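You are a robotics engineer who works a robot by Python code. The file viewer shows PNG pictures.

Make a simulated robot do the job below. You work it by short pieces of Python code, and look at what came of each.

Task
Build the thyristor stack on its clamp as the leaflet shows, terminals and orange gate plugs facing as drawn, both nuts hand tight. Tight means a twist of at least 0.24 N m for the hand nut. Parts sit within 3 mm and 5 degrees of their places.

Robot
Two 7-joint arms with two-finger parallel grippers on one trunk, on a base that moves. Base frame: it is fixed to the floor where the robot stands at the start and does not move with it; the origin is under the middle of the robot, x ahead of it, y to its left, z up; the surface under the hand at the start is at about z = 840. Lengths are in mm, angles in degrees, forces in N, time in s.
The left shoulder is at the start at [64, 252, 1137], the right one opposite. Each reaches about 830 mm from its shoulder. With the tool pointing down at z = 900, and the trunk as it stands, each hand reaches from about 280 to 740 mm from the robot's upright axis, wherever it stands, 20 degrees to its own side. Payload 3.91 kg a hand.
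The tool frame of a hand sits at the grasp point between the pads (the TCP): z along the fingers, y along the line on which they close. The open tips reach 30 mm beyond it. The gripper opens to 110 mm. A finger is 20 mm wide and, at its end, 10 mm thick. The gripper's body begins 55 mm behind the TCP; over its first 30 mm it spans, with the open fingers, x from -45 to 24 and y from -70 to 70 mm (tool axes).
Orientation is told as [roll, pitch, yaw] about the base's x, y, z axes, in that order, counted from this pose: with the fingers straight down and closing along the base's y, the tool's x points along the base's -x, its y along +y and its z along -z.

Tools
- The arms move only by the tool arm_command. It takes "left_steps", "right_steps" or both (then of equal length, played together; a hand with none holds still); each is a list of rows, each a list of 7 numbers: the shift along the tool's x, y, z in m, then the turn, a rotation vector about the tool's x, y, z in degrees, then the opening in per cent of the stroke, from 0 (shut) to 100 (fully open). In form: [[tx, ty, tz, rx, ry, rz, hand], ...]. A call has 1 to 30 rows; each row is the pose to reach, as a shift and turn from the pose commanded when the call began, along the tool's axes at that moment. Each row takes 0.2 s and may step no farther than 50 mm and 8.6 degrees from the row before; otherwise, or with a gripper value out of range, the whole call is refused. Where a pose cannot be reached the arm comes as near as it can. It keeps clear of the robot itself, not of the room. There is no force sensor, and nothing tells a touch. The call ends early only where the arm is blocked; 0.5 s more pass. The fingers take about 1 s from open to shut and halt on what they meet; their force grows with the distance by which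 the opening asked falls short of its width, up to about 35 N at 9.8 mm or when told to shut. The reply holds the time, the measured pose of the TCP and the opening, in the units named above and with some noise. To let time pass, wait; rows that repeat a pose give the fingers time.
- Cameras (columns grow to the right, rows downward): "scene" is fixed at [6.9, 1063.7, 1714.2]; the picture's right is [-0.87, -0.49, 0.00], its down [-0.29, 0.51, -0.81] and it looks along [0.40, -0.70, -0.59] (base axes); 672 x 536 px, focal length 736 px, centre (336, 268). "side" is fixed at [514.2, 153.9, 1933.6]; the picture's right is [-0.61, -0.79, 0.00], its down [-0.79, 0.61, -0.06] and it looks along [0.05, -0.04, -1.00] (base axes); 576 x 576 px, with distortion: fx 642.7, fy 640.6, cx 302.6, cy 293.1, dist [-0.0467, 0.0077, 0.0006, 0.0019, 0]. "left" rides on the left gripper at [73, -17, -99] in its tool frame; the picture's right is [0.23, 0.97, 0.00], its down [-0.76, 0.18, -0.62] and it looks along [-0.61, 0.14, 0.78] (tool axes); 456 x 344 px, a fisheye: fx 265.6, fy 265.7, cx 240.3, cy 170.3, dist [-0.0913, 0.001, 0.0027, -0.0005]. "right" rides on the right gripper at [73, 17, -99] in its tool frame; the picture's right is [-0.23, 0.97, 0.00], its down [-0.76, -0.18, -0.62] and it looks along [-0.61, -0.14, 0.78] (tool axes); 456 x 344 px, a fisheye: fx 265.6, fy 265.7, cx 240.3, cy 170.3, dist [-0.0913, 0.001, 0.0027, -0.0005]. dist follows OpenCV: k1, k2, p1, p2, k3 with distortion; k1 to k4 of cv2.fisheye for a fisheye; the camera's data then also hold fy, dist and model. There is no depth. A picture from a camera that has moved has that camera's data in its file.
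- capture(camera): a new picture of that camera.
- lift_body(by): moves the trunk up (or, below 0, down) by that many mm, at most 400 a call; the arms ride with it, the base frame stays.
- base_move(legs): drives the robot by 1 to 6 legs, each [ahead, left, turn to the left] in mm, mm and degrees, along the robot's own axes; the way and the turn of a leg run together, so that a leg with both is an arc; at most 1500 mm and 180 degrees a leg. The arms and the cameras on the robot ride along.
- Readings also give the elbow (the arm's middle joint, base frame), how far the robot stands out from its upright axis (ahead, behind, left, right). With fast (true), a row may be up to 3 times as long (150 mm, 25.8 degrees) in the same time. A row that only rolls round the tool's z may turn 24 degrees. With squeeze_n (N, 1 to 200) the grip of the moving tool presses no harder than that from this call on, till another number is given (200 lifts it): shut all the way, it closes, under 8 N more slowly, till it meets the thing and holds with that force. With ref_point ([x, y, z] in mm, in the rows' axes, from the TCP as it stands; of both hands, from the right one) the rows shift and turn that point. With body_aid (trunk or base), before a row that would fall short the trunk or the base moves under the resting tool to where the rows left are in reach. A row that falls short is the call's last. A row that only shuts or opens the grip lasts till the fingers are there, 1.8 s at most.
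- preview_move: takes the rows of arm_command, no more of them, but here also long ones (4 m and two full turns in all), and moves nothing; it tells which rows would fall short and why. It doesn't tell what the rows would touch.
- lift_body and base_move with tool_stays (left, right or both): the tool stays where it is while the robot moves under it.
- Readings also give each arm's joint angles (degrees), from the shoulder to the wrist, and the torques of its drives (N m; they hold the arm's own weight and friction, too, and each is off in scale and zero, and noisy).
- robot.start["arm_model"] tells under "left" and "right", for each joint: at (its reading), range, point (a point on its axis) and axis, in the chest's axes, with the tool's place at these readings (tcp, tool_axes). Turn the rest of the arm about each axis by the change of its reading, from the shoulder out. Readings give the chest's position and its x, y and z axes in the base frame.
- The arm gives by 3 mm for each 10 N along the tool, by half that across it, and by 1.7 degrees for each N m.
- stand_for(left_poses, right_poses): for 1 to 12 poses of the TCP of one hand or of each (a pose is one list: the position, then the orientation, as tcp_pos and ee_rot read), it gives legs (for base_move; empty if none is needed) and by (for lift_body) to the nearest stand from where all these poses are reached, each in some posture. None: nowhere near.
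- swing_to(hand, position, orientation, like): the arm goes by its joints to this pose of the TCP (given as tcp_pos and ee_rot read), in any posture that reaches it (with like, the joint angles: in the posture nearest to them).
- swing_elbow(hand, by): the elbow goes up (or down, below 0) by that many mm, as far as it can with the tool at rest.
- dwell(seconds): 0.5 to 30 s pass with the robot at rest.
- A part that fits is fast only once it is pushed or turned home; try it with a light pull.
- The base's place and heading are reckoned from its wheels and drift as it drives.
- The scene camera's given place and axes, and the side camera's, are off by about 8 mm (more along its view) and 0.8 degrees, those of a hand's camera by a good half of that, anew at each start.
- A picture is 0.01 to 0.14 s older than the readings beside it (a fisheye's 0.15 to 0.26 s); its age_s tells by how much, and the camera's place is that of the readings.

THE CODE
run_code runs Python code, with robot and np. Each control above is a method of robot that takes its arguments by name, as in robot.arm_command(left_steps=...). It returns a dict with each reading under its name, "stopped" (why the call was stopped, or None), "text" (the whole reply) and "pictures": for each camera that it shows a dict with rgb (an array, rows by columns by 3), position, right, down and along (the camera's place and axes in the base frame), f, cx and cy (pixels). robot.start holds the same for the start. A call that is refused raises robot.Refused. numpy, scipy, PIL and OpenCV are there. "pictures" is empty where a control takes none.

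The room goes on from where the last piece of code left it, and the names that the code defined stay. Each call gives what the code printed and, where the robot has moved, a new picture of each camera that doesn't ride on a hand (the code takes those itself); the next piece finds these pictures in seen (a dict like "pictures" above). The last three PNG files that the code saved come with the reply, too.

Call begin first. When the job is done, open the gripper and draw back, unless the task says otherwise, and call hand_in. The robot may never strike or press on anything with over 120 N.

Request:
begin()

```text
The code runs in /workdir/runs/start0.
clock: 0.0
left_tcp_pos: [341.7, 263.6, 1243.4]
left_ee_rot: [0.1, 0.0, 0.0]
left_grip_width: 109.9
left_joint angles: [20.8, 137.0, 40.9, 112.1, -35.6, 93.7, -135.5]
left_joint torques: [7.63, 5.79, 4.51, -5.07, -0.05, 0.09, 0.06]
left_elbow: [112.9, 465.4, 1389.8]
right_tcp_pos: [426.2, -70.2, 1163.1]
right_ee_rot: [0.2, 0.1, 0.0]
right_grip_width: 109.9
right_joint angles: [134.8, 22.6, -73.8, 99.7, -68.6, 108.9, -96.8]
right_joint torques: [17.03, 0.63, 7.27, -1.96, -0.04, -0.04, 0.11]
right_elbow: [362.0, -352.0, 1240.7]
trunk travel left (down, up): [-400.0, 114.0]
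robot x, y, heading: [-2.6, 2.1, 0.1]
stands out: [474.0, 291.0, 545.0, 421.0]
chest position: [45.9, -0.1, 1145.6]
chest axes: [[0.8926, 0.0, -0.4508], [0.0, 1.0, 0.0], [0.4508, 0.0, 0.8926]]
at 0 s; pictures: scene, side
```

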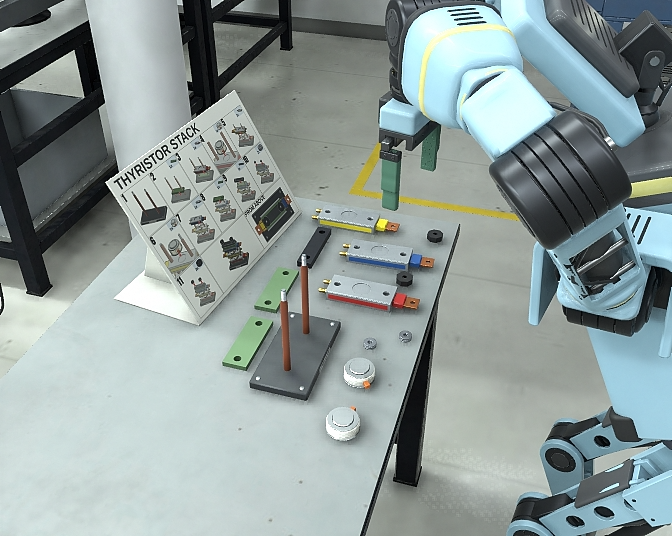

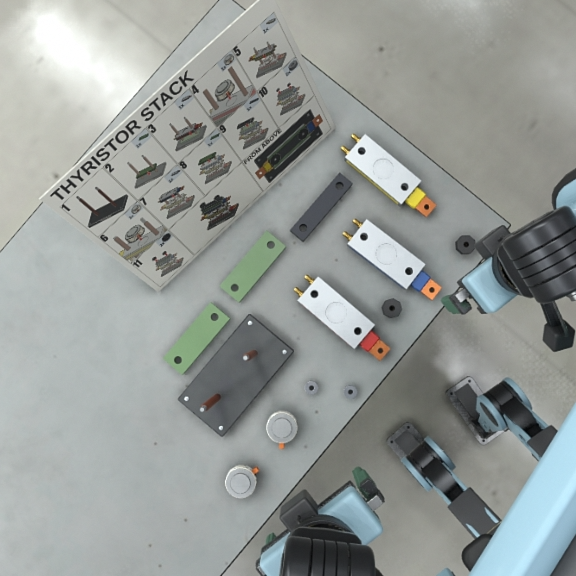

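```python
import numpy as np, cv2, json
from PIL import Image
s=robot.start
for k,v in s.items():
    if k=='pictures':
        for c,p in v.items(): print(c,{a:(b if a!='rgb' else b.shape) for a,b in p.items()})
    else: print(k,v)
def up(rgb,box,sc,fn):
    im=Image.fromarray(np.asarray(rgb).astype('uint8')).crop(box)
    im=im.resize((int(im.width*sc),int(im.height*sc)),Image.LANCZOS); im.save(fn)
up(s['pictures']['scene']['rgb'],(90,80,320,340),4,'a.png')
up(s['pictures']['side']['rgb'],(30,0,350,300),3.5,'b.png')
```

```text
stopped None
text clock: 0.0
left_tcp_pos: [341.7, 263.6, 1243.4]
left_ee_rot: [0.1, 0.0, 0.0]
left_grip_width: 109.9
left_joint angles: [20.8, 137.0, 40.9, 112.1, -35.6, 93.7, -135.5]
left_joint torques: [7.63, 5.79, 4.51, -5.07, -0.05, 0.09, 0.06]
left_elbow: [112.9, 465.4, 1389.8]
right_tcp_pos: [426.2, -70.2, 1163.1]
right_ee_rot: [0.2, 0.1, 0.0]
right_grip_width: 109.9
right_joint angles: [134.8, 22.6, -73.8, 99.7, -68.6, 108.9, -96.8]
right_joint torques: [17.03, 0.63, 7.27, -1.96, -0.04, -0.04, 0.11]
right_elbow: [362.0, -352.0, 1240.7]
trunk travel left (down, up): [-400.0, 114.0]
robot x, y, heading: [-2.6, 2.1, 0.1]
stands out: [474.0, 291.0, 545.0, 421.0]
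chest position: [45.9, -0.1, 1145.6]
chest axes: [[0.8926, 0.0, -0.4508], [0.0, 1.0, 0.0], [0.4508, 0.0, 0.8926]]
clock 0.0
left_tcp_pos [341.7, 263.6, 1243.4]
left_ee_rot [0.1, 0.0, 0.0]
left_grip_width 109.9
left_joint angles [20.8, 137.0, 40.9, 112.1, -35.6, 93.7, -135.5]
left_joint torques [7.63, 5.79, 4.51, -5.07, -0.05, 0.09, 0.06]
left_elbow [112.9, 465.4, 1389.8]
right_tcp_pos [426.2, -70.2, 1163.1]
right_ee_rot [0.2, 0.1, 0.0]
right_grip_width 109.9
right_joint angles [134.8, 22.6, -73.8, 99.7, -68.6, 108.9, -96.8]
right_joint torques [17.03, 0.63, 7.27, -1.96, -0.04, -0.04, 0.11]
right_elbow [362.0, -352.0, 1240.7]
trunk travel left (down, up) [-400.0, 114.0]
robot x, y, heading [-2.6, 2.1, 0.1]
stands out [474.0, 291.0, 545.0, 421.0]
chest position [45.9, -0.1, 1145.6]
chest axes [[0.8926, 0.0, -0.4508], [0.0, 1.0, 0.0], [0.4508, 0.0, 0.8926]]
scene {'position': array([   6.9, 1063.7, 1714.2]), 'right': array([-0.87  , -0.4931,  0.    ]), 'down': array([-0.2895,  0.5108, -0.8095]), 'along': array([ 0.3991, -0.7042, -0.5871]), 'f': 736.3, 'cx': 336.0, 'cy': 268.0, 'age_s': 0.126, 'rgb': (536, 672, 3)}
right {'position': array([ 352.5,  -53.9, 1260.9]), 'right': array([0.2275, 0.9738, 0.0014]), 'down': array([ 0.7611, -0.1787,  0.6236]), 'along': array([ 0.6075, -0.1408, -0.7817]), 'f': 265.6, 'cx': 240.3, 'cy': 170.3, 'fy': 265.7, 'dist': array([-0.0913,  0.001 ,  0.0027, -0.0005]), 'model': 'fisheye', 'age_s': 0.235, 'rgb': (344, 456, 3)}
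left {'position': array([ 269.2,  246.7, 1343.1]), 'right': array([-2.273e-01,  9.738e-01, -8.000e-04]), 'down': array([0.7614, 0.1783, 0.6232]), 'along': array([ 0.607 ,  0.1411, -0.7821]), 'f': 265.6, 'cx': 240.3, 'cy': 170.3, 'fy': 265.7, 'dist': array([-0.0913,  0.001 ,  0.0027, -0.0005]), 'model': 'fisheye', 'age_s': 0.242, 'rgb': (344, 456, 3)}
side {'position': array([ 514.2,  153.9, 1933.6]), 'right': array([-0.6125, -0.7905,  0.    ]), 'down': array([-0.7889,  0.6112, -0.0637]), 'along': array([ 0.0504, -0.039 , -0.998 ]), 'f': 642.7, 'cx': 302.6, 'cy': 293.1, 'fy': 640.6, 'dist': array([-0.0467,  0.0077,  0.0006,  0.0019,  0.    ]), 'model': 'radial', 'age_s': 0.091, 'rgb': (576, 576, 3)}
arm_model {'left': {'at': [20.83, 136.95, 40.87, 112.12, -35.64, 93.73, -135.46], 'range': [[-66.0, 170.0], [-23.0, 147.0], [-147.0, 147.0], [2.0, 144.0], [-164.0, 164.0], [-115.0, 115.0], [-172.0, 172.0]], 'point': [[20.0, 182.0, 0.0], [20.0, 252.0, 0.0], [-5.9, 320.2, 68.2], [-50.0, 464.8, 247.9], [8.4, 409.6, 311.9], [134.9, 263.4, 391.0], [159.7, 263.4, 341.9]], 'axis': [[0.0, -1.0, 0.0], [0.9346, 0.0, 0.3556], [0.2598, -0.6826, -0.683], [0.7951, 0.5526, -0.2498], [-0.6055, 0.7, -0.3787], [0.6261, 0.7127, 0.3163], [-0.4509, 0.0, 0.8926]], 'slides': [False, False, False, False, False, False, False], 'tcp': [220.6, 263.4, 221.4], 'tool_axes': [[-0.8926, 0.0, -0.4509], [0.0, 1.0, 0.0], [0.4509, 0.0, -0.8926]]}, 'right': {'at': [134.8, 22.56, -73.77, 99.69, -68.6, 108.95, -96.79], 'range': [[-66.0, 170.0], [-23.0, 147.0], [-147.0, 147.0], [2.0, 144.0], [-164.0, 164.0], [-115.0, 115.0], [-172.0, 172.0]], 'point': [[20.0, -182.0, 0.0], [20.0, -252.0, 0.0], [85.4, -290.3, 65.0], [240.0, -353.1, 230.3], [255.1, -267.7, 285.5], [245.3, -71.6, 356.9], [270.2, -71.6, 307.8]], 'axis':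 [[0.0, -1.0, 0.0], [0.7046, 0.0, -0.7096], [0.6553, -0.3837, 0.6507], [-0.7526, -0.2582, 0.6057], [-0.0468, 0.9386, 0.3419], [-0.8861, 0.119, -0.4479], [0.4513, 0.0017, -0.8924]], 'slides': [False, False, False, False, False, False, False], 'tcp': [331.1, -71.3, 187.3], 'tool_axes': [[-0.8924, 0.0008, -0.4513], [0.0, 1.0, 0.0018], [0.4513, 0.0017, -0.8924]]}}
at 0 s; pictures: a.png, b.png
```

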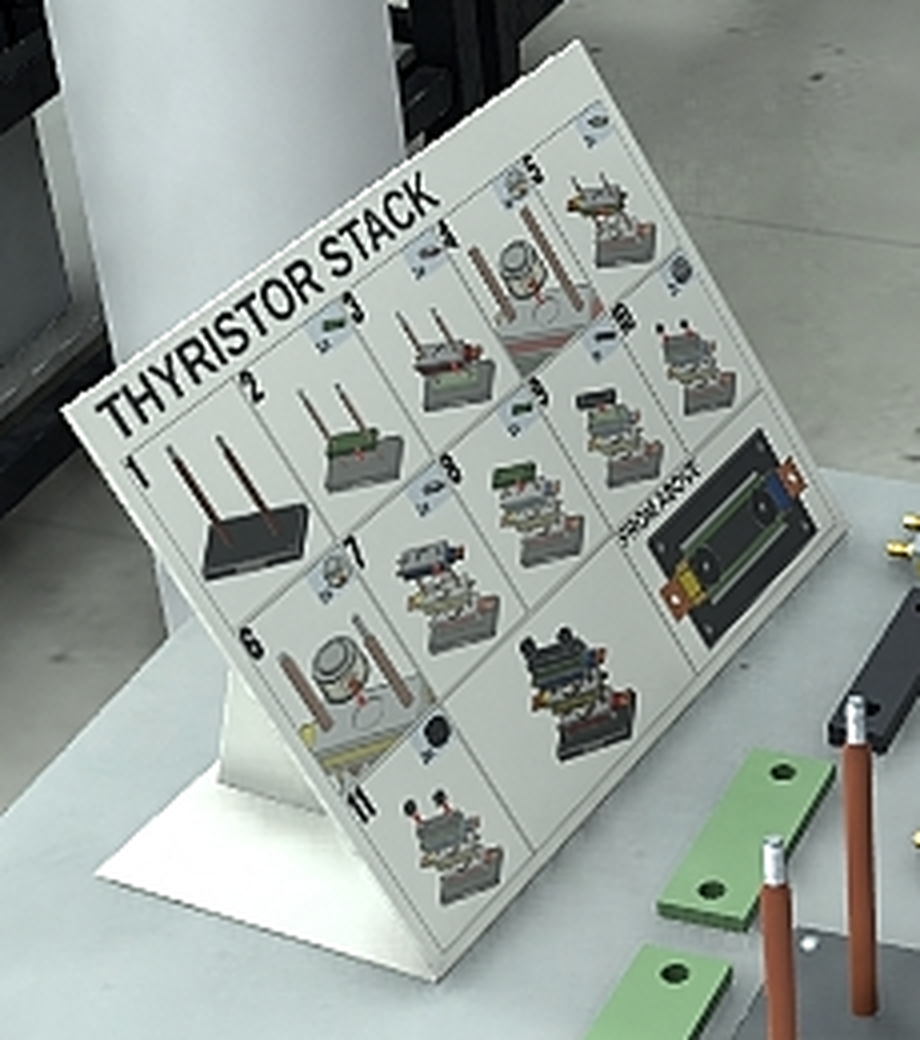

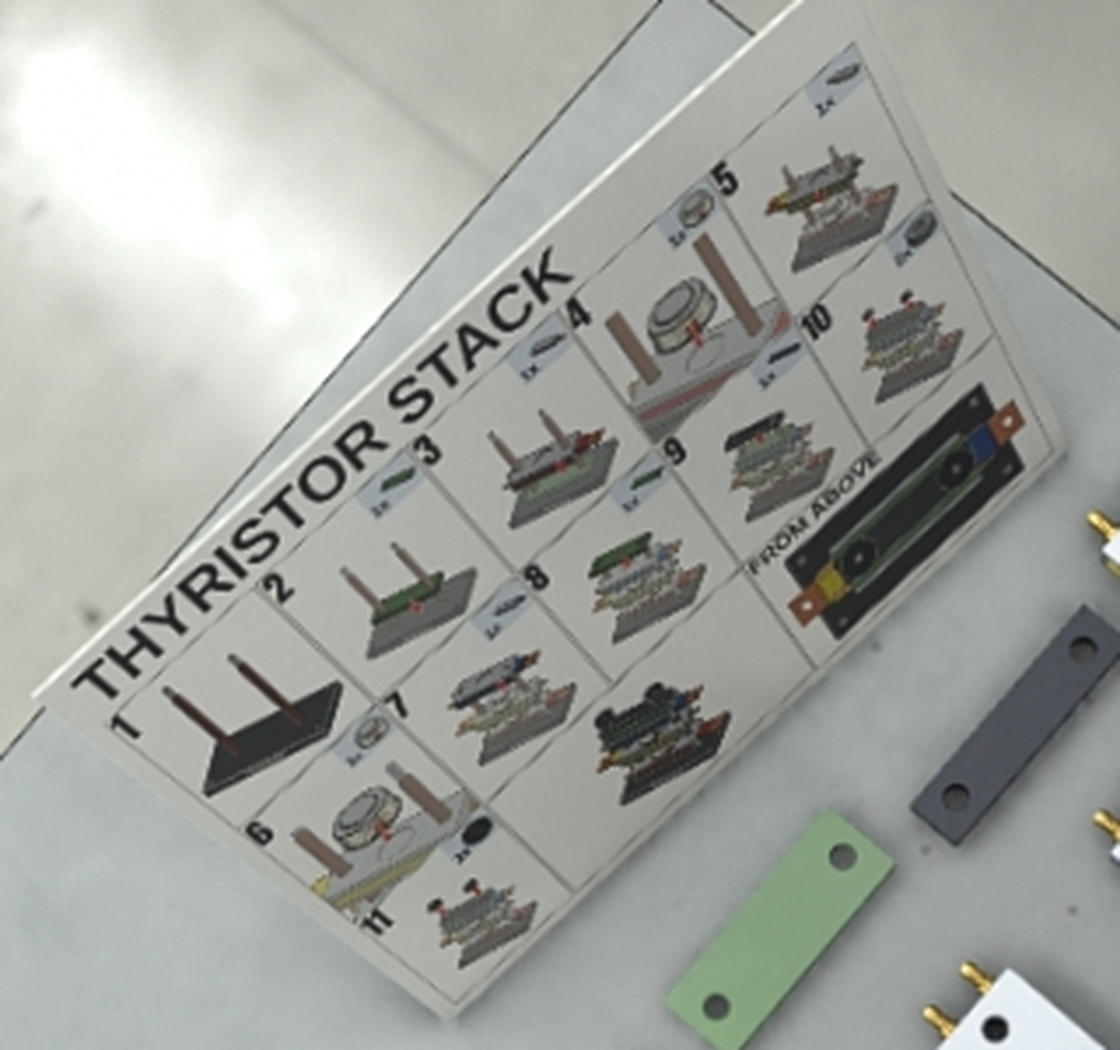

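```python
from scipy.spatial.transform import Rotation as Rot
import time
R0=np.diag([-1.,1,-1])
def rpy2R(rpy): return Rot.from_euler('xyz',rpy,degrees=True).as_matrix()@R0
def R2rpy(R): return Rot.from_matrix(R@R0.T).as_euler('xyz',degrees=True)
def camR(p): 
    M=np.array([p['right'],p['down'],p['along']],float).T
    u,_,vt=np.linalg.svd(M); return u@vt
def Kof(p): return np.array([[p['f'],0,p['cx']],[0,p.get('fy',p['f']),p['cy']],[0,0,1.]])
def ray(p,uv):
    uv=np.array(uv,float).reshape(-1,1,2); K=Kof(p); m=p.get('model')
    if m=='fisheye': n=cv2.fisheye.undistortPoints(uv,K,np.array(p['dist'],float))
    elif m: n=cv2.undistortPoints(uv,K,np.array(p['dist'],float))
    else: n=cv2.undistortPoints(uv,K,None)
    n=n.reshape(-1,2); d=np.c_[n,np.ones(len(n))]@camR(p).T
    return d/np.linalg.norm(d,axis=1,keepdims=True)
def onz(p,uv,z):
    d=ray(p,uv); o=np.array(p['position'],float)
    r=o+d*((z-o[2])/d[:,2])[:,None]
    return r[0] if np.ndim(uv)==1 else r
def proj(p,X):
    X0=np.array(X,float); Xc=(X0.reshape(-1,3)-p['position'])@camR(p); K=Kof(p); m=p.get('model')
    if m=='fisheye':
        r=np.hypot(Xc[:,0],Xc[:,1]); th=np.arctan2(r,Xc[:,2]); k=p['dist']
        td=th*(1+k[0]*th**2+k[1]*th**4+k[2]*th**6+k[3]*th**8)
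        uv=np.c_[Xc[:,0]*td/np.maximum(r,1e-9)*K[0,0]+K[0,2],Xc[:,1]*td/np.maximum(r,1e-9)*K[1,1]+K[1,2]]
    else:
        uv,_=cv2.projectPoints(Xc,np.zeros(3),np.zeros(3),K,np.array(p['dist'],float) if m else None); uv=uv.reshape(-1,2)
    return uv[0] if X0.ndim==1 else uv
def tri(obs):
    A=np.zeros((3,3));b=np.zeros(3)
    for p,uv in obs:
        d=ray(p,uv)[0];M=np.eye(3)-np.outer(d,d);A+=M;b+=M@p['position']
    X=np.linalg.solve(A,b)
    return X,[np.round(proj(p,X)-uv,1) for p,uv in obs]
np.set_printoptions(precision=2,suppress=True,linewidth=160)
sd=s['pictures']['side'];sc=s['pictures']['scene']
for n,uv,z in [('rodL base',(217,399),852),('rodR base',(253,353),852),('pl1',(186,398),852),('pl2',(221,428),852),('pl3',(285,351),852),('pl4',(250,322),852),
 ('g1a',(178,360),846),('g1b',(214,317),846),('g2a',(235,288),846),('g2b',(271,245),846),('bar a',(304,228),850),('bar b',(340,185),850),
 ('red a',(315,294),860),('red b',(358,331),860),('blue a',(364,237),860),('blue b',(409,271),860),('yel a',(361,151),860),('yel b',(404,186),860),
 ('thy1',(282,427),865),('thy2',(240,481),865),('w1',(312,387),848),('w2',(351,392),848),('nut1',(392,308),855),('nut2',(465,244),855),
 ('leaf BL',(160,290),840),('leaf BR',(335,130),840)]:
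    print(n,onz(sd,uv,z))
for n,a,b in [('rodL top',(203,409),(284,291)),('rodR top',(245,359),(304,255)),('leafTL',(40,198),(106,182)),('leafBL',(160,290),(199,325)),('leafBR',(335,130),(302,213)),('nut2',(465,244),(435,234))]:
    print(n,tri([(sd,a),(sc,b)]))
up(sd['rgb'],(150,110,490,510),3,'a.png')
up(sc['rgb'],(210,190,470,460),4,'b.png')
```

```text
rodL base [515.8  333.93 852.  ]
rodR base [539.93 239.3  852.  ]
pl1 [548.89 374.17 852.  ]
pl2 [473.39 357.98 852.  ]
pl3 [509.71 194.77 852.  ]
pl4 [584.38 211.54 852.  ]
g1a [608.29 347.42 846.  ]
g1b [628.89 254.99 846.  ]
g2a [646.31 196.81 846.  ]
g2b [667.29 103.49 846.  ]
bar a [655.49  41.47 850.  ]
bar b [676.71 -52.82 850.  ]
red a [554.49  96.46 860.  ]
red b [461.59  77.83 860.  ]
blue a [580.17 -27.96 860.  ]
blue b [488.53 -52.07 860.  ]
yel a [ 699.85 -115.53  860.  ]
yel b [ 607.5 -135.7  860. ]
thy1 [413.71 274.82 865.  ]
thy2 [386.   383.57 865.  ]
w1 [434.15 196.05 848.  ]
w2 [387.48 149.48 848.  ]
nut1 [456.82   8.47 855.  ]
nut2 [ 466.38 -156.85  855.  ]
leaf BL [723.14 300.82 840.  ]
leaf BR [ 760.42 -107.93  840.  ]
rodL top (array([ 515.73,  328.8 , 1025.15]), [array([0.6, 0.2]), array([-0.6, -0. ])])
rodR top (array([ 535.09,  238.72, 1030.81]), [array([0.6, 0.2]), array([-0.6, -0. ])])
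leafTL (array([ 866.57,  317.8 , 1111.76]), [array([-1.3, -0.4]), array([1. , 0.3])])
leafBL (array([722.63, 300.37, 849.  ]), [array([-0.8, -0.3]), array([0.8, 0.1])])
leafBR (array([ 755.36, -103.54,  859.75]), [array([0.4, 0.2]), array([-0.3, -0. ])])
nut2 (array([ 463.9 , -154.46,  869.24]), [array([2. , 0.8]), array([-1.7,  0.2])])
at 0 s; pictures: a.png, b.png
```

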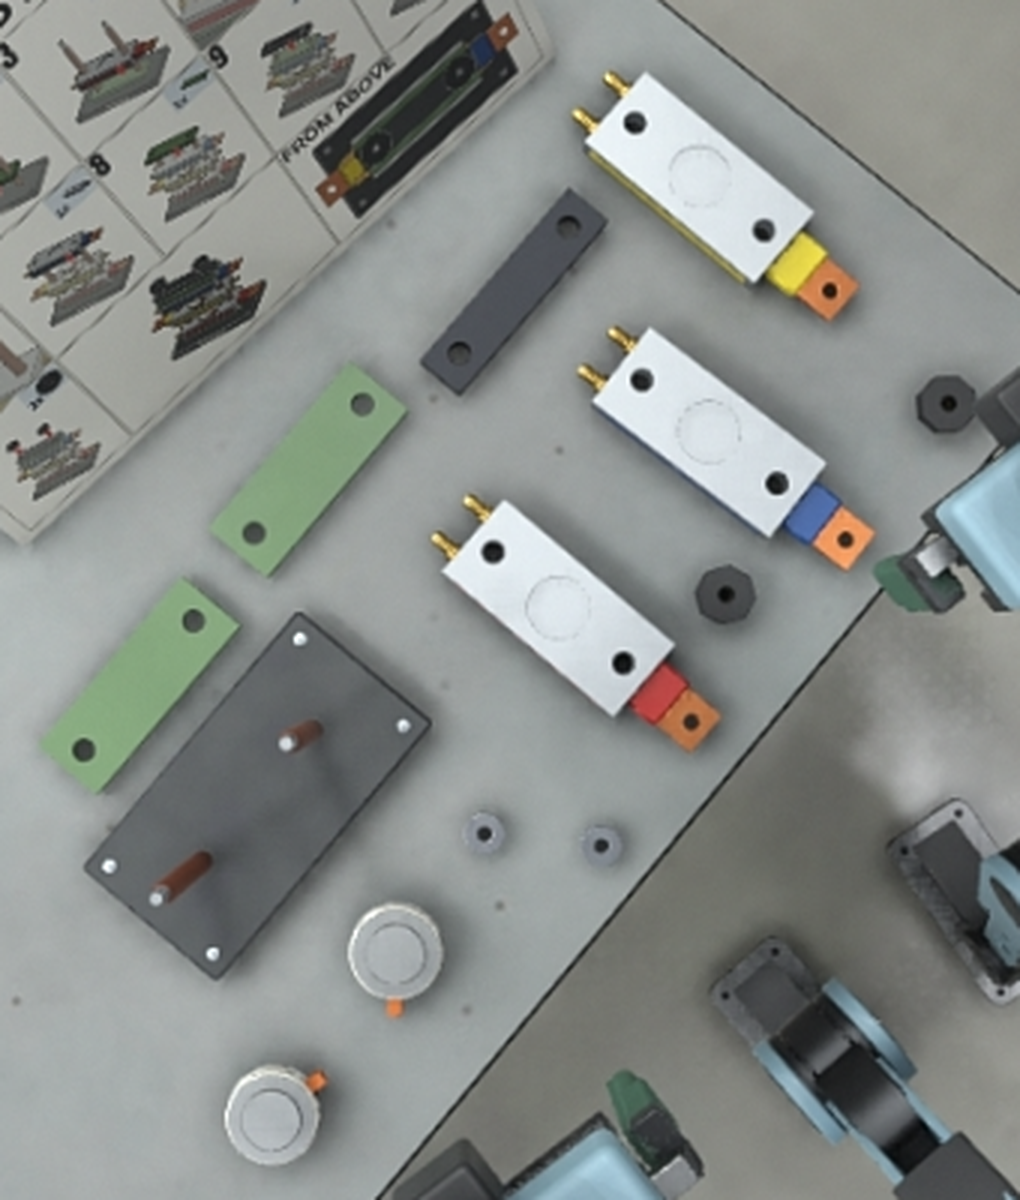

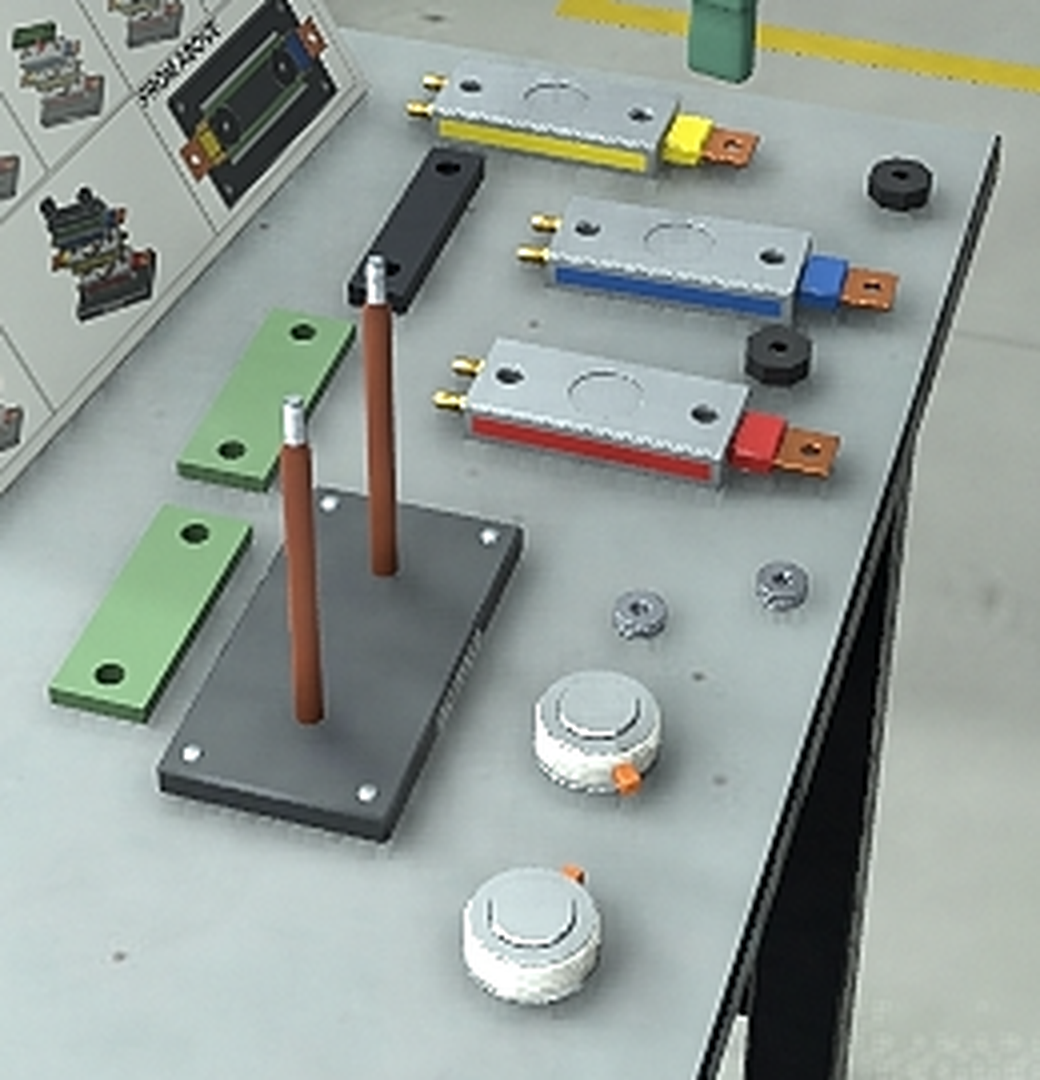

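```python
last=s
CMD={h:[np.array(s[h+'_tcp_pos'],float),rpy2R(s[h+'_ee_rot'])] for h in('left','right')}
GR={'left':100,'right':100}
def meas(h,r=None):
    r=r or last
    return np.array(r[h+'_tcp_pos'],float),rpy2R(r[h+'_ee_rot'])
def sync(h): CMD[h]=list(meas(h))
def rows_for(h,wps,step=30,astep=6):
    # wps: list of (pos,R,grip[,nrows])
    p0,Rs=CMD[h]; rows=[]; pc,Rc=p0,Rs
    for w in wps:
        p,R,g=w[:3]; p=np.array(p,float)
        rv=Rot.from_matrix(Rc.T@R).as_rotvec()
        n=max(1,int(np.ceil(np.linalg.norm(p-pc)/step-1e-6)),int(np.ceil(np.degrees(np.linalg.norm(rv))/astep-1e-6)))
        if len(w)>3: n=max(n,w[3])
        for i in range(1,n+1):
            pi=pc+(p-pc)*i/n; Ri=Rc@Rot.from_rotvec(rv*i/n).as_matrix()
            rows.append((pi,Ri,g))
        pc,Rc=p,R
    return rows
def rel(h,rows):
    p0,Rs=CMD[h]
    return [list(map(float,Rs.T@(p-p0)/1000))+list(map(float,Rot.from_matrix(Rs.T@R).as_rotvec(degrees=True)))+[float(g)] for p,R,g in rows]
def play(h,rows,quiet=False,**kw):
    global last
    i=0
    while i<len(rows):
        ch=rows[i:i+30]
        # keep relative rotation below 170
        k=len(ch)
        for j,(p,R,g) in enumerate(ch):
            if np.degrees(Rot.from_matrix(CMD[h][1].T@R).magnitude())>170: k=j;break
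        ch=ch[:k]
        r=robot.arm_command(**{h+'_steps':rel(h,ch)},**kw); last=r
        CMD[h]=[ch[-1][0].copy(),ch[-1][1].copy()]; GR[h]=ch[-1][2]
        i+=k
        if r['stopped']:
            print('STOPPED',r['stopped']); print(r['text']); sync(h); return r
    if not quiet: rep(h)
    return r
def rep(h):
    p,R=meas(h); 
    print(h,'t',last['clock'],'pos',p,'rot',last[h+'_ee_rot'],'w',last[h+'_grip_width'],'err',p-CMD[h][0],'aerr',Rot.from_matrix(R@CMD[h][1].T).as_rotvec(degrees=True),'q',last[h+'_joint angles'])
def go(h,pos=None,rpy=None,g=None,step=35,astep=7,n=1,R=None,quiet=False,**kw):
    p=CMD[h][0] if pos is None else np.array(pos,float)
    if R is None: R=CMD[h][1] if rpy is None else rpy2R(rpy)
    g=GR[h] if g is None else g
    return play(h,rows_for(h,[(p,R,g,n)],step,astep),quiet,**kw)
def prev(h,wps):
    rows=[(np.array(w[0],float),rpy2R(w[1]),100) for w in wps]
    r=robot.preview_move(**{h+'_steps':rel(h,rows)}); print(r['text'])
PICS={}
def cap(c,name=None,sc=2,box=None,save=True):
    r=robot.capture(camera=c); p=r['pictures'][c]
    p=dict(p); 
    if c in('left','right'):
        if c+'_tcp_pos' in r: p['tcp']=meas(c,r)
        else: p['tcp']=meas(c)
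        p['cmd']=(CMD[c][0].copy(),CMD[c][1].copy())
    p['cam']=c
    if name:
        PICS[name]=p
        if save:
            H,W=p['rgb'].shape[:2]; up(p['rgb'],box or (0,0,W,H),sc,name+'.png')
    return p
r=robot.capture(camera='left'); print(r['text'], r.keys())
cap('left','l0');cap('right','r0')
```

```text
taken dict_keys(['stopped', 'text', 'taken', 'pictures'])
at 0 s; pictures: l0.png, r0.png
```

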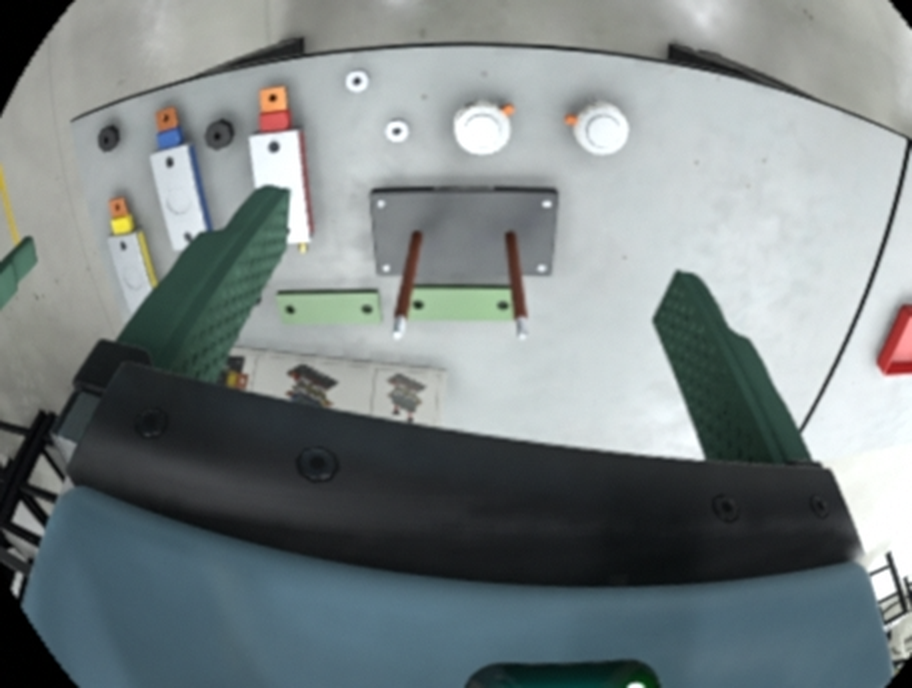

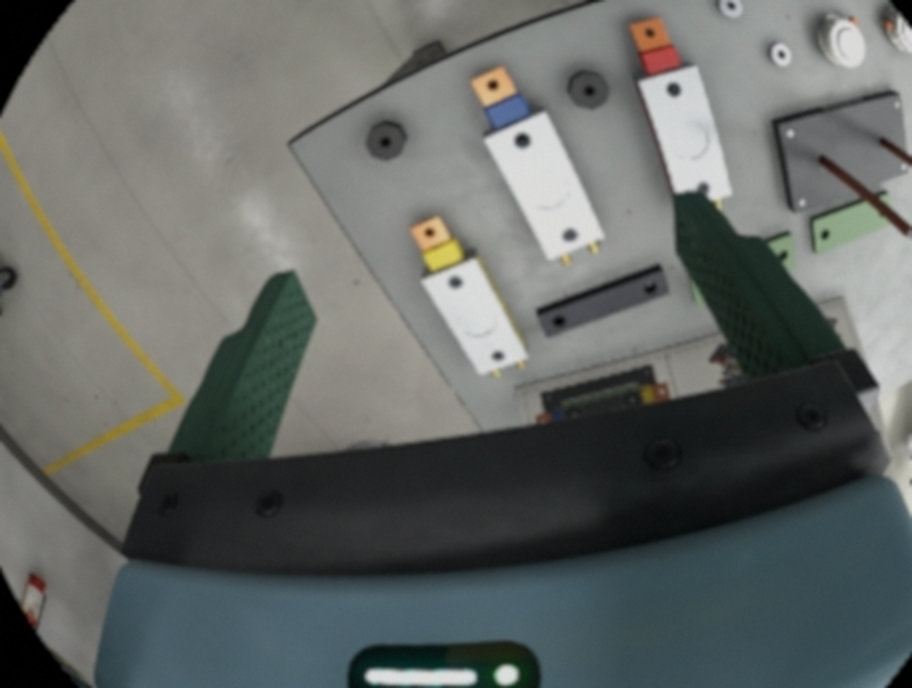

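```python
print(onz(sd,[(510,225),(440,312),(220,576),(305,62)],845))
print('wheels',onz(sd,[(388,432),(412,422),(448,388),(470,376)],200))
print('leg',onz(sc,[(395,481),(420,485)],0))
P=[[653,-125,870,0,0,12],[653,-125,1000,0,0,12],[527,285,870,0,0,102],[527,285,1080,0,0,102],[527,285,1080,0,0,-78],[386,383,870,0,0,0],[466,-157,860,0,0,0],[666,-5,860,0,0,102],[618,300,860,0,0,102]]
r=robot.stand_for(left_poses=P); print(r['text'])
r=robot.stand_for(left_poses=P[2:6]); print(r['text'])
```

```text
[[ 444.24 -241.82  845.  ]
 [ 401.01  -53.09  845.  ]
 [ 279.19  510.69  845.  ]
 [ 888.   -140.64  845.  ]]
wheels [[ 167.21  134.4   200.  ]
 [ 148.7    67.25  200.  ]
 [ 160.52  -65.37  200.  ]
 [ 149.26 -132.2   200.  ]]
leg [[ 519.67 -180.23    0.  ]
 [ 452.35 -202.6     0.  ]]
legs: [[150.0, -225.0, 0.0]]
by: 0.0
legs: []
by: 0.0
at 0 s; pictures: scene, side
```

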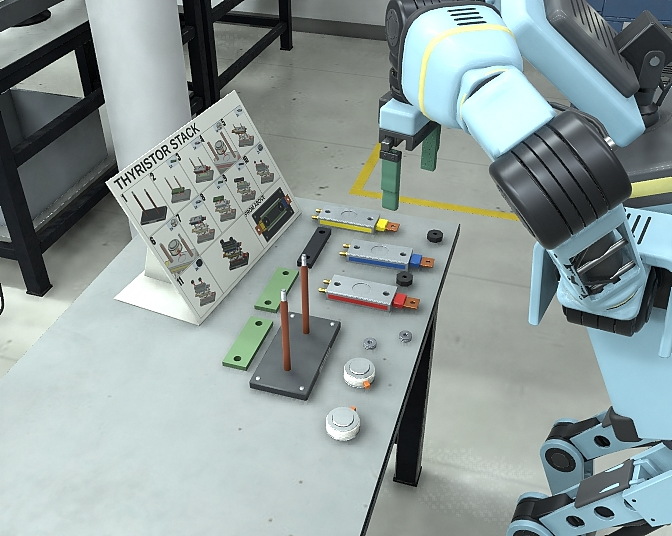

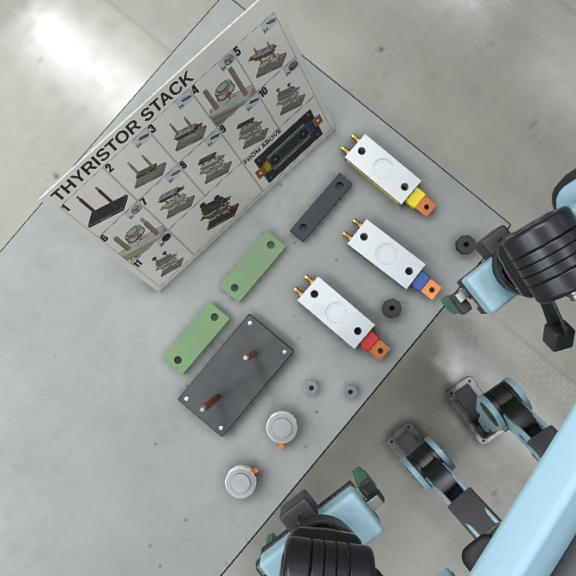

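```python
from scipy.optimize import least_squares
AM=s['arm_model']
def fk(h,q,chest=None,full=False):
    m=AM[h]; R=np.eye(3); t=np.zeros(3); pts=[]
    for i in range(7):
        a=np.array(m['axis'][i]);a=a/np.linalg.norm(a);pt=np.array(m['point'][i])
        pts.append(R@pt+t)
        Ri=Rot.from_rotvec(a*np.radians(q[i]-m['at'][i])).as_matrix(); ti=pt-Ri@pt
        t=R@ti+t; R=R@Ri
    p=R@np.array(m['tcp'])+t; Rt=R@np.array(m['tool_axes']).T
    cp,cR=chest if chest is not None else (np.array(last['chest position']),np.array(last['chest axes']).T)
    if full: return cR@p+cp,cR@Rt,[cR@x+cp for x in pts]
    return cR@p+cp,cR@Rt
def ik(h,p,R,q0,chest=None,w=0.02):
    rg=np.array(AM[h]['range']); q0=np.clip(np.array(q0,float),rg[:,0]+3.1,rg[:,1]-3.1)
    def f(q):
        pp,RR=fk(h,q,chest)
        return np.r_[pp-p,Rot.from_matrix(RR@R.T).as_rotvec(degrees=True)*3,w*(q-q0)]
    o=least_squares(f,q0,bounds=(rg[:,0]+3,rg[:,1]-3))
    return o.x,np.linalg.norm(o.fun[:6])
print(fk('left',s['left_joint angles'],full=True))
cR=np.array(s['chest axes']).T;cp=np.array(s['chest position'])
for sh in [(100,-200),(130,-220)]:
    ch=(cp+[sh[0],sh[1],0],cR); print(sh)
    for P_ in [[653,-125,870,0,0,12],[527,285,870,0,0,12],[527,285,870,0,0,102],[527,285,1080,0,0,102],[527,285,1080,0,0,-78],[527,285,1080,0,0,12],[386,383,870,0,0,0],[466,-157,860,0,0,0],[666,-5,860,0,0,102],[666,-5,860,0,0,-78],[618,300,860,0,0,102],[618,300,860,0,0,-78],[387,150,860,0,0,12]]:
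        best=None
        for q7 in(-135,0,135):
            q,e=ik('left',np.array(P_[:3]),rpy2R(P_[3:]),[60,60,40,90,-35,80,q7],ch)
            if best is None or e<best[1]-0.5: best=(q,e)
        print(P_,best[0].round(),round(best[1],1), fk('left',best[0],ch,True)[2][3].round())
```

```text
(array([ 342.68,  262.93, 1243.82]), array([[-1.,  0.,  0.],
       [ 0.,  1., -0.],
       [-0., -0., -1.]]), [array([  63.75,  181.9 , 1136.58]), array([  63.75,  251.9 , 1136.58]), array([  71.42,  320.04, 1209.19]), array([ 113.17,  464.47, 1389.58]), array([ 194.13,  409.23, 1420.35]), array([ 342.66,  262.98, 1433.84]), array([ 342.66,  262.96, 1378.84])])
(100, -200)
[653, -125, 870, 0, 0, 12] [  86.   13.  -56.   81. -125.  108. -114.] 0.0 [457. 101. 984.]
[527, 285, 870, 0, 0, 12] [  44.   69.  -15.  105. -108.   98. -149.] 0.0 [ 230.  360. 1025.]
[527, 285, 870, 0, 0, 102] [  42.   65.   -9.  105. -112.  103.  -60.] 0.0 [ 231.  351. 1003.]
[527, 285, 1080, 0, 0, 102] [ 14. 116.  14. 102. -65.  86. -61.] 0.0 [ 225.  347. 1280.]
[527, 285, 1080, 0, 0, -78] [ 17. 121.   8. 102. -60.  81. 116.] 0.0 [ 224.  334. 1306.]
[527, 285, 1080, 0, 0, 12] [  11.  112.   22.  102.  -69.   90. -149.] 0.0 [ 227.  357. 1257.]
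[386, 383, 870, 0, 0, 0] [   2.   50.   45.  112. -120.  112.  169.] 10.9 [ 99. 319. 947.]
[466, -157, 860, 0, 0, 0] [  79.   19.  -69.  119. -119.  112.  -92.] 0.0 [428. 132. 948.]
[666, -5, 860, 0, 0, 102] [  77.   22.  -41.   85. -132.  112.  -40.] 0.0 [422. 158. 954.]
[666, -5, 860, 0, 0, -78] [  77.   22.  -41.   85. -132.  112.  140.] 0.0 [422. 158. 954.]
[618, 300, 860, 0, 0, 102] [  65.   52.  -22.   81. -123.  105.  -72.] 0.0 [316. 308. 986.]
[618, 300, 860, 0, 0, -78] [  63.   49.  -16.   81. -128.  108.  106.] 0.0 [319. 298. 972.]
[387, 150, 860, 0, 0, 12] [  17.   71.   -3.  141. -110.   97. -119.] 8.7 [ 175.  366. 1024.]
(130, -220)
[653, -125, 870, 0, 0, 12] [  83.   17.  -55.   91. -124.  110. -111.] 0.0 [472. 108. 968.]
[527, 285, 870, 0, 0, 12] [  -4.   99.   10.  108.  -88.   68. -147.] 0.0 [ 250.  359. 1173.]
[527, 285, 870, 0, 0, 102] [  28.   73.   -1.  108. -106.   96.  -61.] 0.0 [ 226.  349. 1038.]
[527, 285, 1080, 0, 0, 102] [ 25. 107.  11. 105. -71.  94. -61.] 0.0 [ 227.  348. 1239.]
[527, 285, 1080, 0, 0, -78] [ 27. 112.   5. 105. -67.  89. 117.] 0.0 [ 223.  339. 1264.]
[527, 285, 1080, 0, 0, 12] [  22.  104.   17.  105.  -74.   98. -150.] 0.0 [ 230.  353. 1221.]
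[386, 383, 870, 0, 0, 0] [  -5.   50.   51.  112. -118.  112.  169.] 0.0 [106. 302. 960.]
[466, -157, 860, 0, 0, 0] [  79.   23.  -70.  127. -118.  112.  -88.] 0.0 [450. 134. 948.]
[666, -5, 860, 0, 0, 102] [  75.   29.  -42.   94. -127.  112.  -36.] 0.0 [434. 173. 952.]
[666, -5, 860, 0, 0, -78] [  75.   29.  -42.   94. -127.  112.  144.] 0.0 [434. 173. 952.]
[618, 300, 860, 0, 0, 102] [  58.   57.  -18.   86. -120.  104.  -72.] 0.0 [315. 307. 991.]
[618, 300, 860, 0, 0, -78] [  56.   54.  -13.   86. -124.  107.  106.] 0.0 [318. 298. 977.]
[387, 150, 860, 0, 0, 12] [  -2.   67.   17.  141. -108.   99. -127.] 19.9 [ 160.  341. 1014.]
at 0 s; pictures: none, as the robot has not moved
```

```python
def ik2(h,p,R,chest=None,q0s=None,wel=0.01):
    rg=np.array(AM[h]['range']); mid=rg.mean(1); half=(rg[:,1]-rg[:,0])/2
    def f(q):
        pp,RR,pts=fk(h,q,chest,True)
        return np.r_[pp-p,Rot.from_matrix(RR@R.T).as_rotvec(degrees=True)*3,1.5*((q-mid)/half)**5,wel*0.3*max(0,1100-pts[3][2])]
    best=None
    for q0 in q0s or [[20,100,10,100,-70,80,q7] for q7 in(-120,0,120)]:
        o=least_squares(f,np.array(q0,float),bounds=(rg[:,0]+1,rg[:,1]-1),max_nfev=60)
        if best is None or o.cost<best.cost: best=o
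    q=best.x
    return q,np.linalg.norm(best.fun[:6]),np.min(np.minimum(q-rg[:,0],rg[:,1]-q)),fk(h,q,chest,True)[2][3]
t0=time.time()
for sh in [(60,-200),(90,-160)]:
    ch=(cp+[sh[0],sh[1],0],cR); print(sh)
    for P_ in [[653,-125,870,0,0,12],[653,-125,1000,0,0,12],[527,285,870,0,0,102],[527,285,1080,0,0,102],[386,383,870,0,0,40],[466,-157,860,0,0,0],[666,-5,860,0,0,102],[618,300,860,0,0,102],[387,150,860,0,0,12]]:
        q,e,m,el=ik2('left',np.array(P_[:3]),rpy2R(P_[3:]),ch,[[20,100,10,100,-70,80,-80]])
        print(P_,q.round(),round(e,1),round(m),el.round())
print(time.time()-t0)
```

```text
(60, -200)
[653, -125, 870, 0, 0, 12] [ -65.  146.   80.   94.  -94.   61. -107.] 75.7 1 [ 416.  214. 1122.]
[653, -125, 1000, 0, 0, 12] [ -58.  146.   90.   94.  -87.   75. -107.] 71.2 1 [ 415.  213. 1163.]
[527, 285, 870, 0, 0, 102] [-25. 116.  24.  96. -75.  59. -59.] 0.0 31 [ 266.  344. 1213.]
[527, 285, 1080, 0, 0, 102] [  3. 121.  21.  93. -62.  83. -65.] 0.0 26 [ 223.  330. 1293.]
[386, 383, 870, 0, 0, 40] [  56.  105.  -55.  107.  -84.   63. -134.] 0.0 37 [ 110.  380. 1197.]
[466, -157, 860, 0, 0, 0] [ -65.  146.   76.  121. -100.   67.  -92.] 49.7 1 [ 416.  214. 1120.]
[666, -5, 860, 0, 0, 102] [-65. 146.  78.  81. -90.  72. -31.] 21.4 1 [ 416.  214. 1121.]
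[618, 300, 860, 0, 0, 102] [-43. 129.  36.  70. -62.  60. -73.] 0.0 18 [ 343.  298. 1190.]
[387, 150, 860, 0, 0, 12] [ -14.  111.   14.  136. -100.   59. -108.] 0.0 8 [ 230.  359. 1214.]
(90, -160)
[653, -125, 870, 0, 0, 12] [ -65.  146.   79.  101.  -96.   59. -100.] 88.6 1 [ 446.  254. 1122.]
[653, -125, 1000, 0, 0, 12] [ -58.  146.   90.  101.  -87.   72. -101.] 83.6 1 [ 445.  253. 1163.]
[527, 285, 870, 0, 0, 102] [-21. 114.  22. 108. -82.  59. -48.] 0.0 33 [ 282.  391. 1215.]
[527, 285, 1080, 0, 0, 102] [ 10. 121.  18. 104. -62.  82. -56.] 0.0 26 [ 233.  373. 1298.]
[386, 383, 870, 0, 0, 40] [  61.  109.  -61.  118.  -88.   60. -127.] 0.0 26 [ 120.  415. 1213.]
[466, -157, 860, 0, 0, 0] [ -65.  146.   76.  126. -102.   61.  -87.] 75.5 1 [ 445.  254. 1120.]
[666, -5, 860, 0, 0, 102] [-65. 146.  78.  89. -92.  71. -23.] 26.4 1 [ 446.  254. 1121.]
[618, 300, 860, 0, 0, 102] [-38. 126.  35.  84. -69.  58. -61.] 0.0 21 [ 354.  351. 1202.]
[387, 150, 860, 0, 0, 12] [ -28.  110.   29.  143. -105.   64.  -98.] 4.0 1 [ 274.  399. 1189.]
3.758432388305664
at 0 s; pictures: none, as the robot has not moved
```

```python
for sh in [(60,-200),(90,-200),(90,-160)]:
    ch=(cp+[sh[0],sh[1],0],cR); print(sh)
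    for P_ in [[653,-125,870,0,0,12],[653,-125,1000,0,0,12],[527,285,870,0,0,102],[527,285,1080,0,0,102],[386,383,870,0,0,40],[466,-157,860,0,0,0],[666,-5,860,0,0,102],[618,300,860,0,0,102],[387,150,860,0,0,12]]:
        q,e,m,el=ik2('left',np.array(P_[:3]),rpy2R(P_[3:]),ch,[[110,40,-80,100,-70,80,-80]])
        print(P_,q.round(),round(e,1),round(m),el.round())
```

```text
(60, -200)
[653, -125, 870, 0, 0, 12] [ 114.   14.  -99.   68.  -89.   80. -113.] 0.0 35 [ 453.  104. 1114.]
[653, -125, 1000, 0, 0, 12] [ 129.   14. -102.   69.  -75.   86. -114.] 0.0 29 [ 447.  104. 1202.]
[527, 285, 870, 0, 0, 102] [105.  75. -89.  96. -94.  80. -57.] 0.0 35 [ 234.  366. 1115.]
[527, 285, 1080, 0, 0, 102] [ 144.   73. -101.   93.  -81.  104.  -57.] 0.0 11 [ 239.  361. 1189.]
[386, 383, 870, 0, 0, 40] [  69.  103.  -64.  107.  -87.   67. -134.] 0.0 37 [ 102.  382. 1180.]
[466, -157, 860, 0, 0, 0] [ 114.   21. -103.  112.  -97.   78.  -88.] 0.0 32 [ 444.  144. 1115.]
[666, -5, 860, 0, 0, 102] [112.  28. -98.  72. -91.  79. -34.] 0.0 36 [ 429.  184. 1108.]
[618, 300, 860, 0, 0, 102] [109.  60. -93.  70. -90.  79. -68.] 0.0 36 [ 316.  324. 1107.]
[387, 150, 860, 0, 0, 12] [  93.   83.  -85.  136. -105.   80. -113.] 0.0 8 [ 189.  379. 1112.]
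(90, -200)
[653, -125, 870, 0, 0, 12] [ 114.   18. -100.   78.  -90.   79. -107.] 0.0 36 [ 479.  124. 1117.]
[653, -125, 1000, 0, 0, 12] [ 130.   18. -101.   79.  -76.   85. -108.] 0.0 30 [ 472.  125. 1207.]
[527, 285, 870, 0, 0, 102] [102.  80. -86. 103. -95.  80. -55.] 0.0 35 [ 237.  375. 1116.]
[527, 285, 1080, 0, 0, 102] [143.  78. -98.  99. -81. 107. -55.] 0.0 8 [ 245.  371. 1177.]
[386, 383, 870, 0, 0, 40] [  72.  108.  -71.  111.  -87.   64. -135.] 0.0 33 [ 108.  378. 1195.]
[466, -157, 860, 0, 0, 0] [ 114.   21. -103.  117.  -99.   79.  -83.] 0.0 27 [ 474.  144. 1115.]
[666, -5, 860, 0, 0, 102] [112.  33. -98.  82. -92.  79. -28.] 0.0 36 [ 449.  206. 1110.]
[618, 300, 860, 0, 0, 102] [107.  65. -92.  79. -92.  79. -64.] 0.0 36 [ 318.  342. 1109.]
[387, 150, 860, 0, 0, 12] [  83.   87.  -77.  142. -107.   79. -112.] 0.0 2 [ 196.  383. 1117.]
(90, -160)
[653, -125, 870, 0, 0, 12] [ 114.   11. -100.   73.  -90.   80. -106.] 0.0 34 [ 485.  128. 1116.]
[653, -125, 1000, 0, 0, 12] [ 130.   11. -101.   74.  -75.   85. -107.] 0.0 30 [ 478.  129. 1207.]
[527, 285, 870, 0, 0, 102] [104.  78. -88. 108. -96.  80. -48.] 0.0 35 [ 251.  411. 1115.]
[527, 285, 1080, 0, 0, 102] [143.  75. -98. 104. -79. 105. -48.] 0.0 10 [ 257.  406. 1183.]
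[386, 383, 870, 0, 0, 40] [  68.  108.  -67.  118.  -89.   63. -127.] 0.0 26 [ 114.  417. 1201.]
[466, -157, 860, 0, 0, 0] [ 114.   14. -103.  112.  -97.   78.  -81.] 0.0 32 [ 483.  144. 1117.]
[666, -5, 860, 0, 0, 102] [113.  27. -99.  80. -92.  79. -25.] 0.0 36 [ 462.  218. 1110.]
[618, 300, 860, 0, 0, 102] [108.  64. -93.  84. -93.  79. -58.] 0.0 36 [ 325.  377. 1109.]
[387, 150, 860, 0, 0, 12] [ 107.   79. -101.  143. -107.   79. -102.] 4.0 1 [ 243.  413. 1116.]
at 0 s; pictures: none, as the robot has not moved
```

```python
r=robot.base_move(legs=[[0,-200,0],[60,0,0]]); last=r; print(r['text']); sync('left'); sync('right')
```

```text
clock: 3.5
left_tcp_pos: [399.9, 66.6, 1244.6]
left_ee_rot: [0.1, 0.0, 0.1]
left_grip_width: 109.9
left_joint angles: [20.8, 137.0, 40.9, 112.1, -35.6, 93.7, -135.5]
left_joint torques: [7.7, 5.95, 4.45, -4.9, -0.08, 0.0, 0.1]
left_elbow: [171.0, 268.5, 1389.7]
right_tcp_pos: [484.5, -269.3, 1164.1]
right_ee_rot: [0.2, 0.0, 0.0]
right_grip_width: 109.9
right_joint angles: [134.8, 22.6, -73.8, 99.7, -68.6, 109.0, -96.8]
right_joint torques: [16.79, 0.79, 7.19, -1.59, -0.12, -0.08, 0.11]
right_elbow: [422.7, -549.0, 1243.8]
trunk travel left (down, up): [-400.0, 114.0]
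robot x, y, heading: [59.4, -197.6, -0.1]
stands out: [473.0, 292.0, 545.0, 421.0]
chest position: [103.5, -198.0, 1145.9]
chest axes: [[0.893, 0.0011, -0.4501], [-0.0012, 1.0, 0.0], [0.4501, 0.0005, 0.893]]
at 4 s; pictures: scene, side
```

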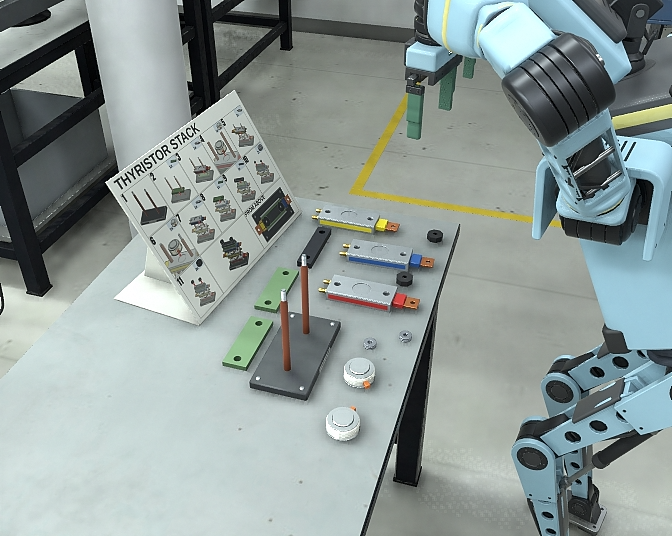

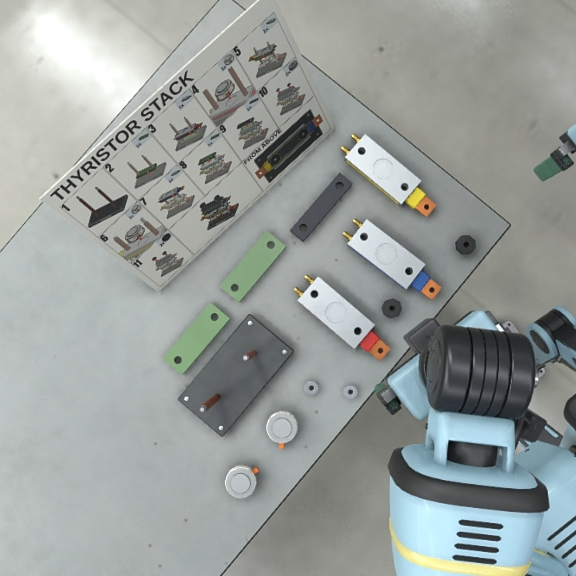

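```python
go('right',[450,-480,1150],[0,0,0])
q,e,m,el=ik2('left',np.array([580,90,1190.]),rpy2R([0,-35,0]),None,[[120,40,-90,100,-70,80,-130]]);print(q,e,m,el)
try:
    r=robot.swing_to(hand='left',position=[580,90,1190],orientation=[0,-35,0],like=list(map(float,q))); last=r; print(r['text']); sync('left')
except robot.Refused as ex: print(ex)
cap('left','l1')
```

```text
right t 5.4 pos [ 450.  -478.4 1150.1] rot [0.3, 0.0, 0.1] w 109.9 err [0.  1.6 0.1] aerr [0.3 0.  0.1] q [141.8, 59.6, -81.4, 117.1, -63.6, 109.9, -116.7]
[ 140.75   57.52  -81.13  111.77  -95.68   91.66 -126.35] 0.005014600831514502 23.336500755443566 [ 305.6   319.6  1222.53]
clock: 10.5
left_tcp_pos: [581.1, 89.4, 1190.4]
left_ee_rot: [0.1, -34.8, 0.1]
left_grip_width: 109.9
left_joint angles: [139.6, 57.5, -80.1, 111.9, -96.1, 92.3, -126.3]
left_joint torques: [13.26, -2.54, 7.25, -1.78, -0.48, -0.17, 0.07]
left_elbow: [309.5, 318.5, 1220.2]
right_tcp_pos: [450.1, -478.0, 1149.7]
right_ee_rot: [0.2, 0.1, 0.0]
right_grip_width: 109.9
right_joint angles: [141.5, 59.6, -81.5, 117.3, -63.9, 109.8, -116.6]
right_joint torques: [12.81, -2.79, 6.91, -2.43, -0.05, 0.13, 0.07]
right_elbow: [297.9, -719.4, 1220.7]
trunk travel left (down, up): [-400.0, 114.0]
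robot x, y, heading: [59.7, -197.6, -0.1]
stands out: [547.0, 291.0, 587.0, 593.0]
chest position: [104.0, -197.3, 1146.9]
chest axes: [[0.8932, 0.0011, -0.4496], [-0.0012, 1.0, 0.0001], [0.4496, 0.0005, 0.8932]]
at 10 s; pictures: scene, side, l1.png
```

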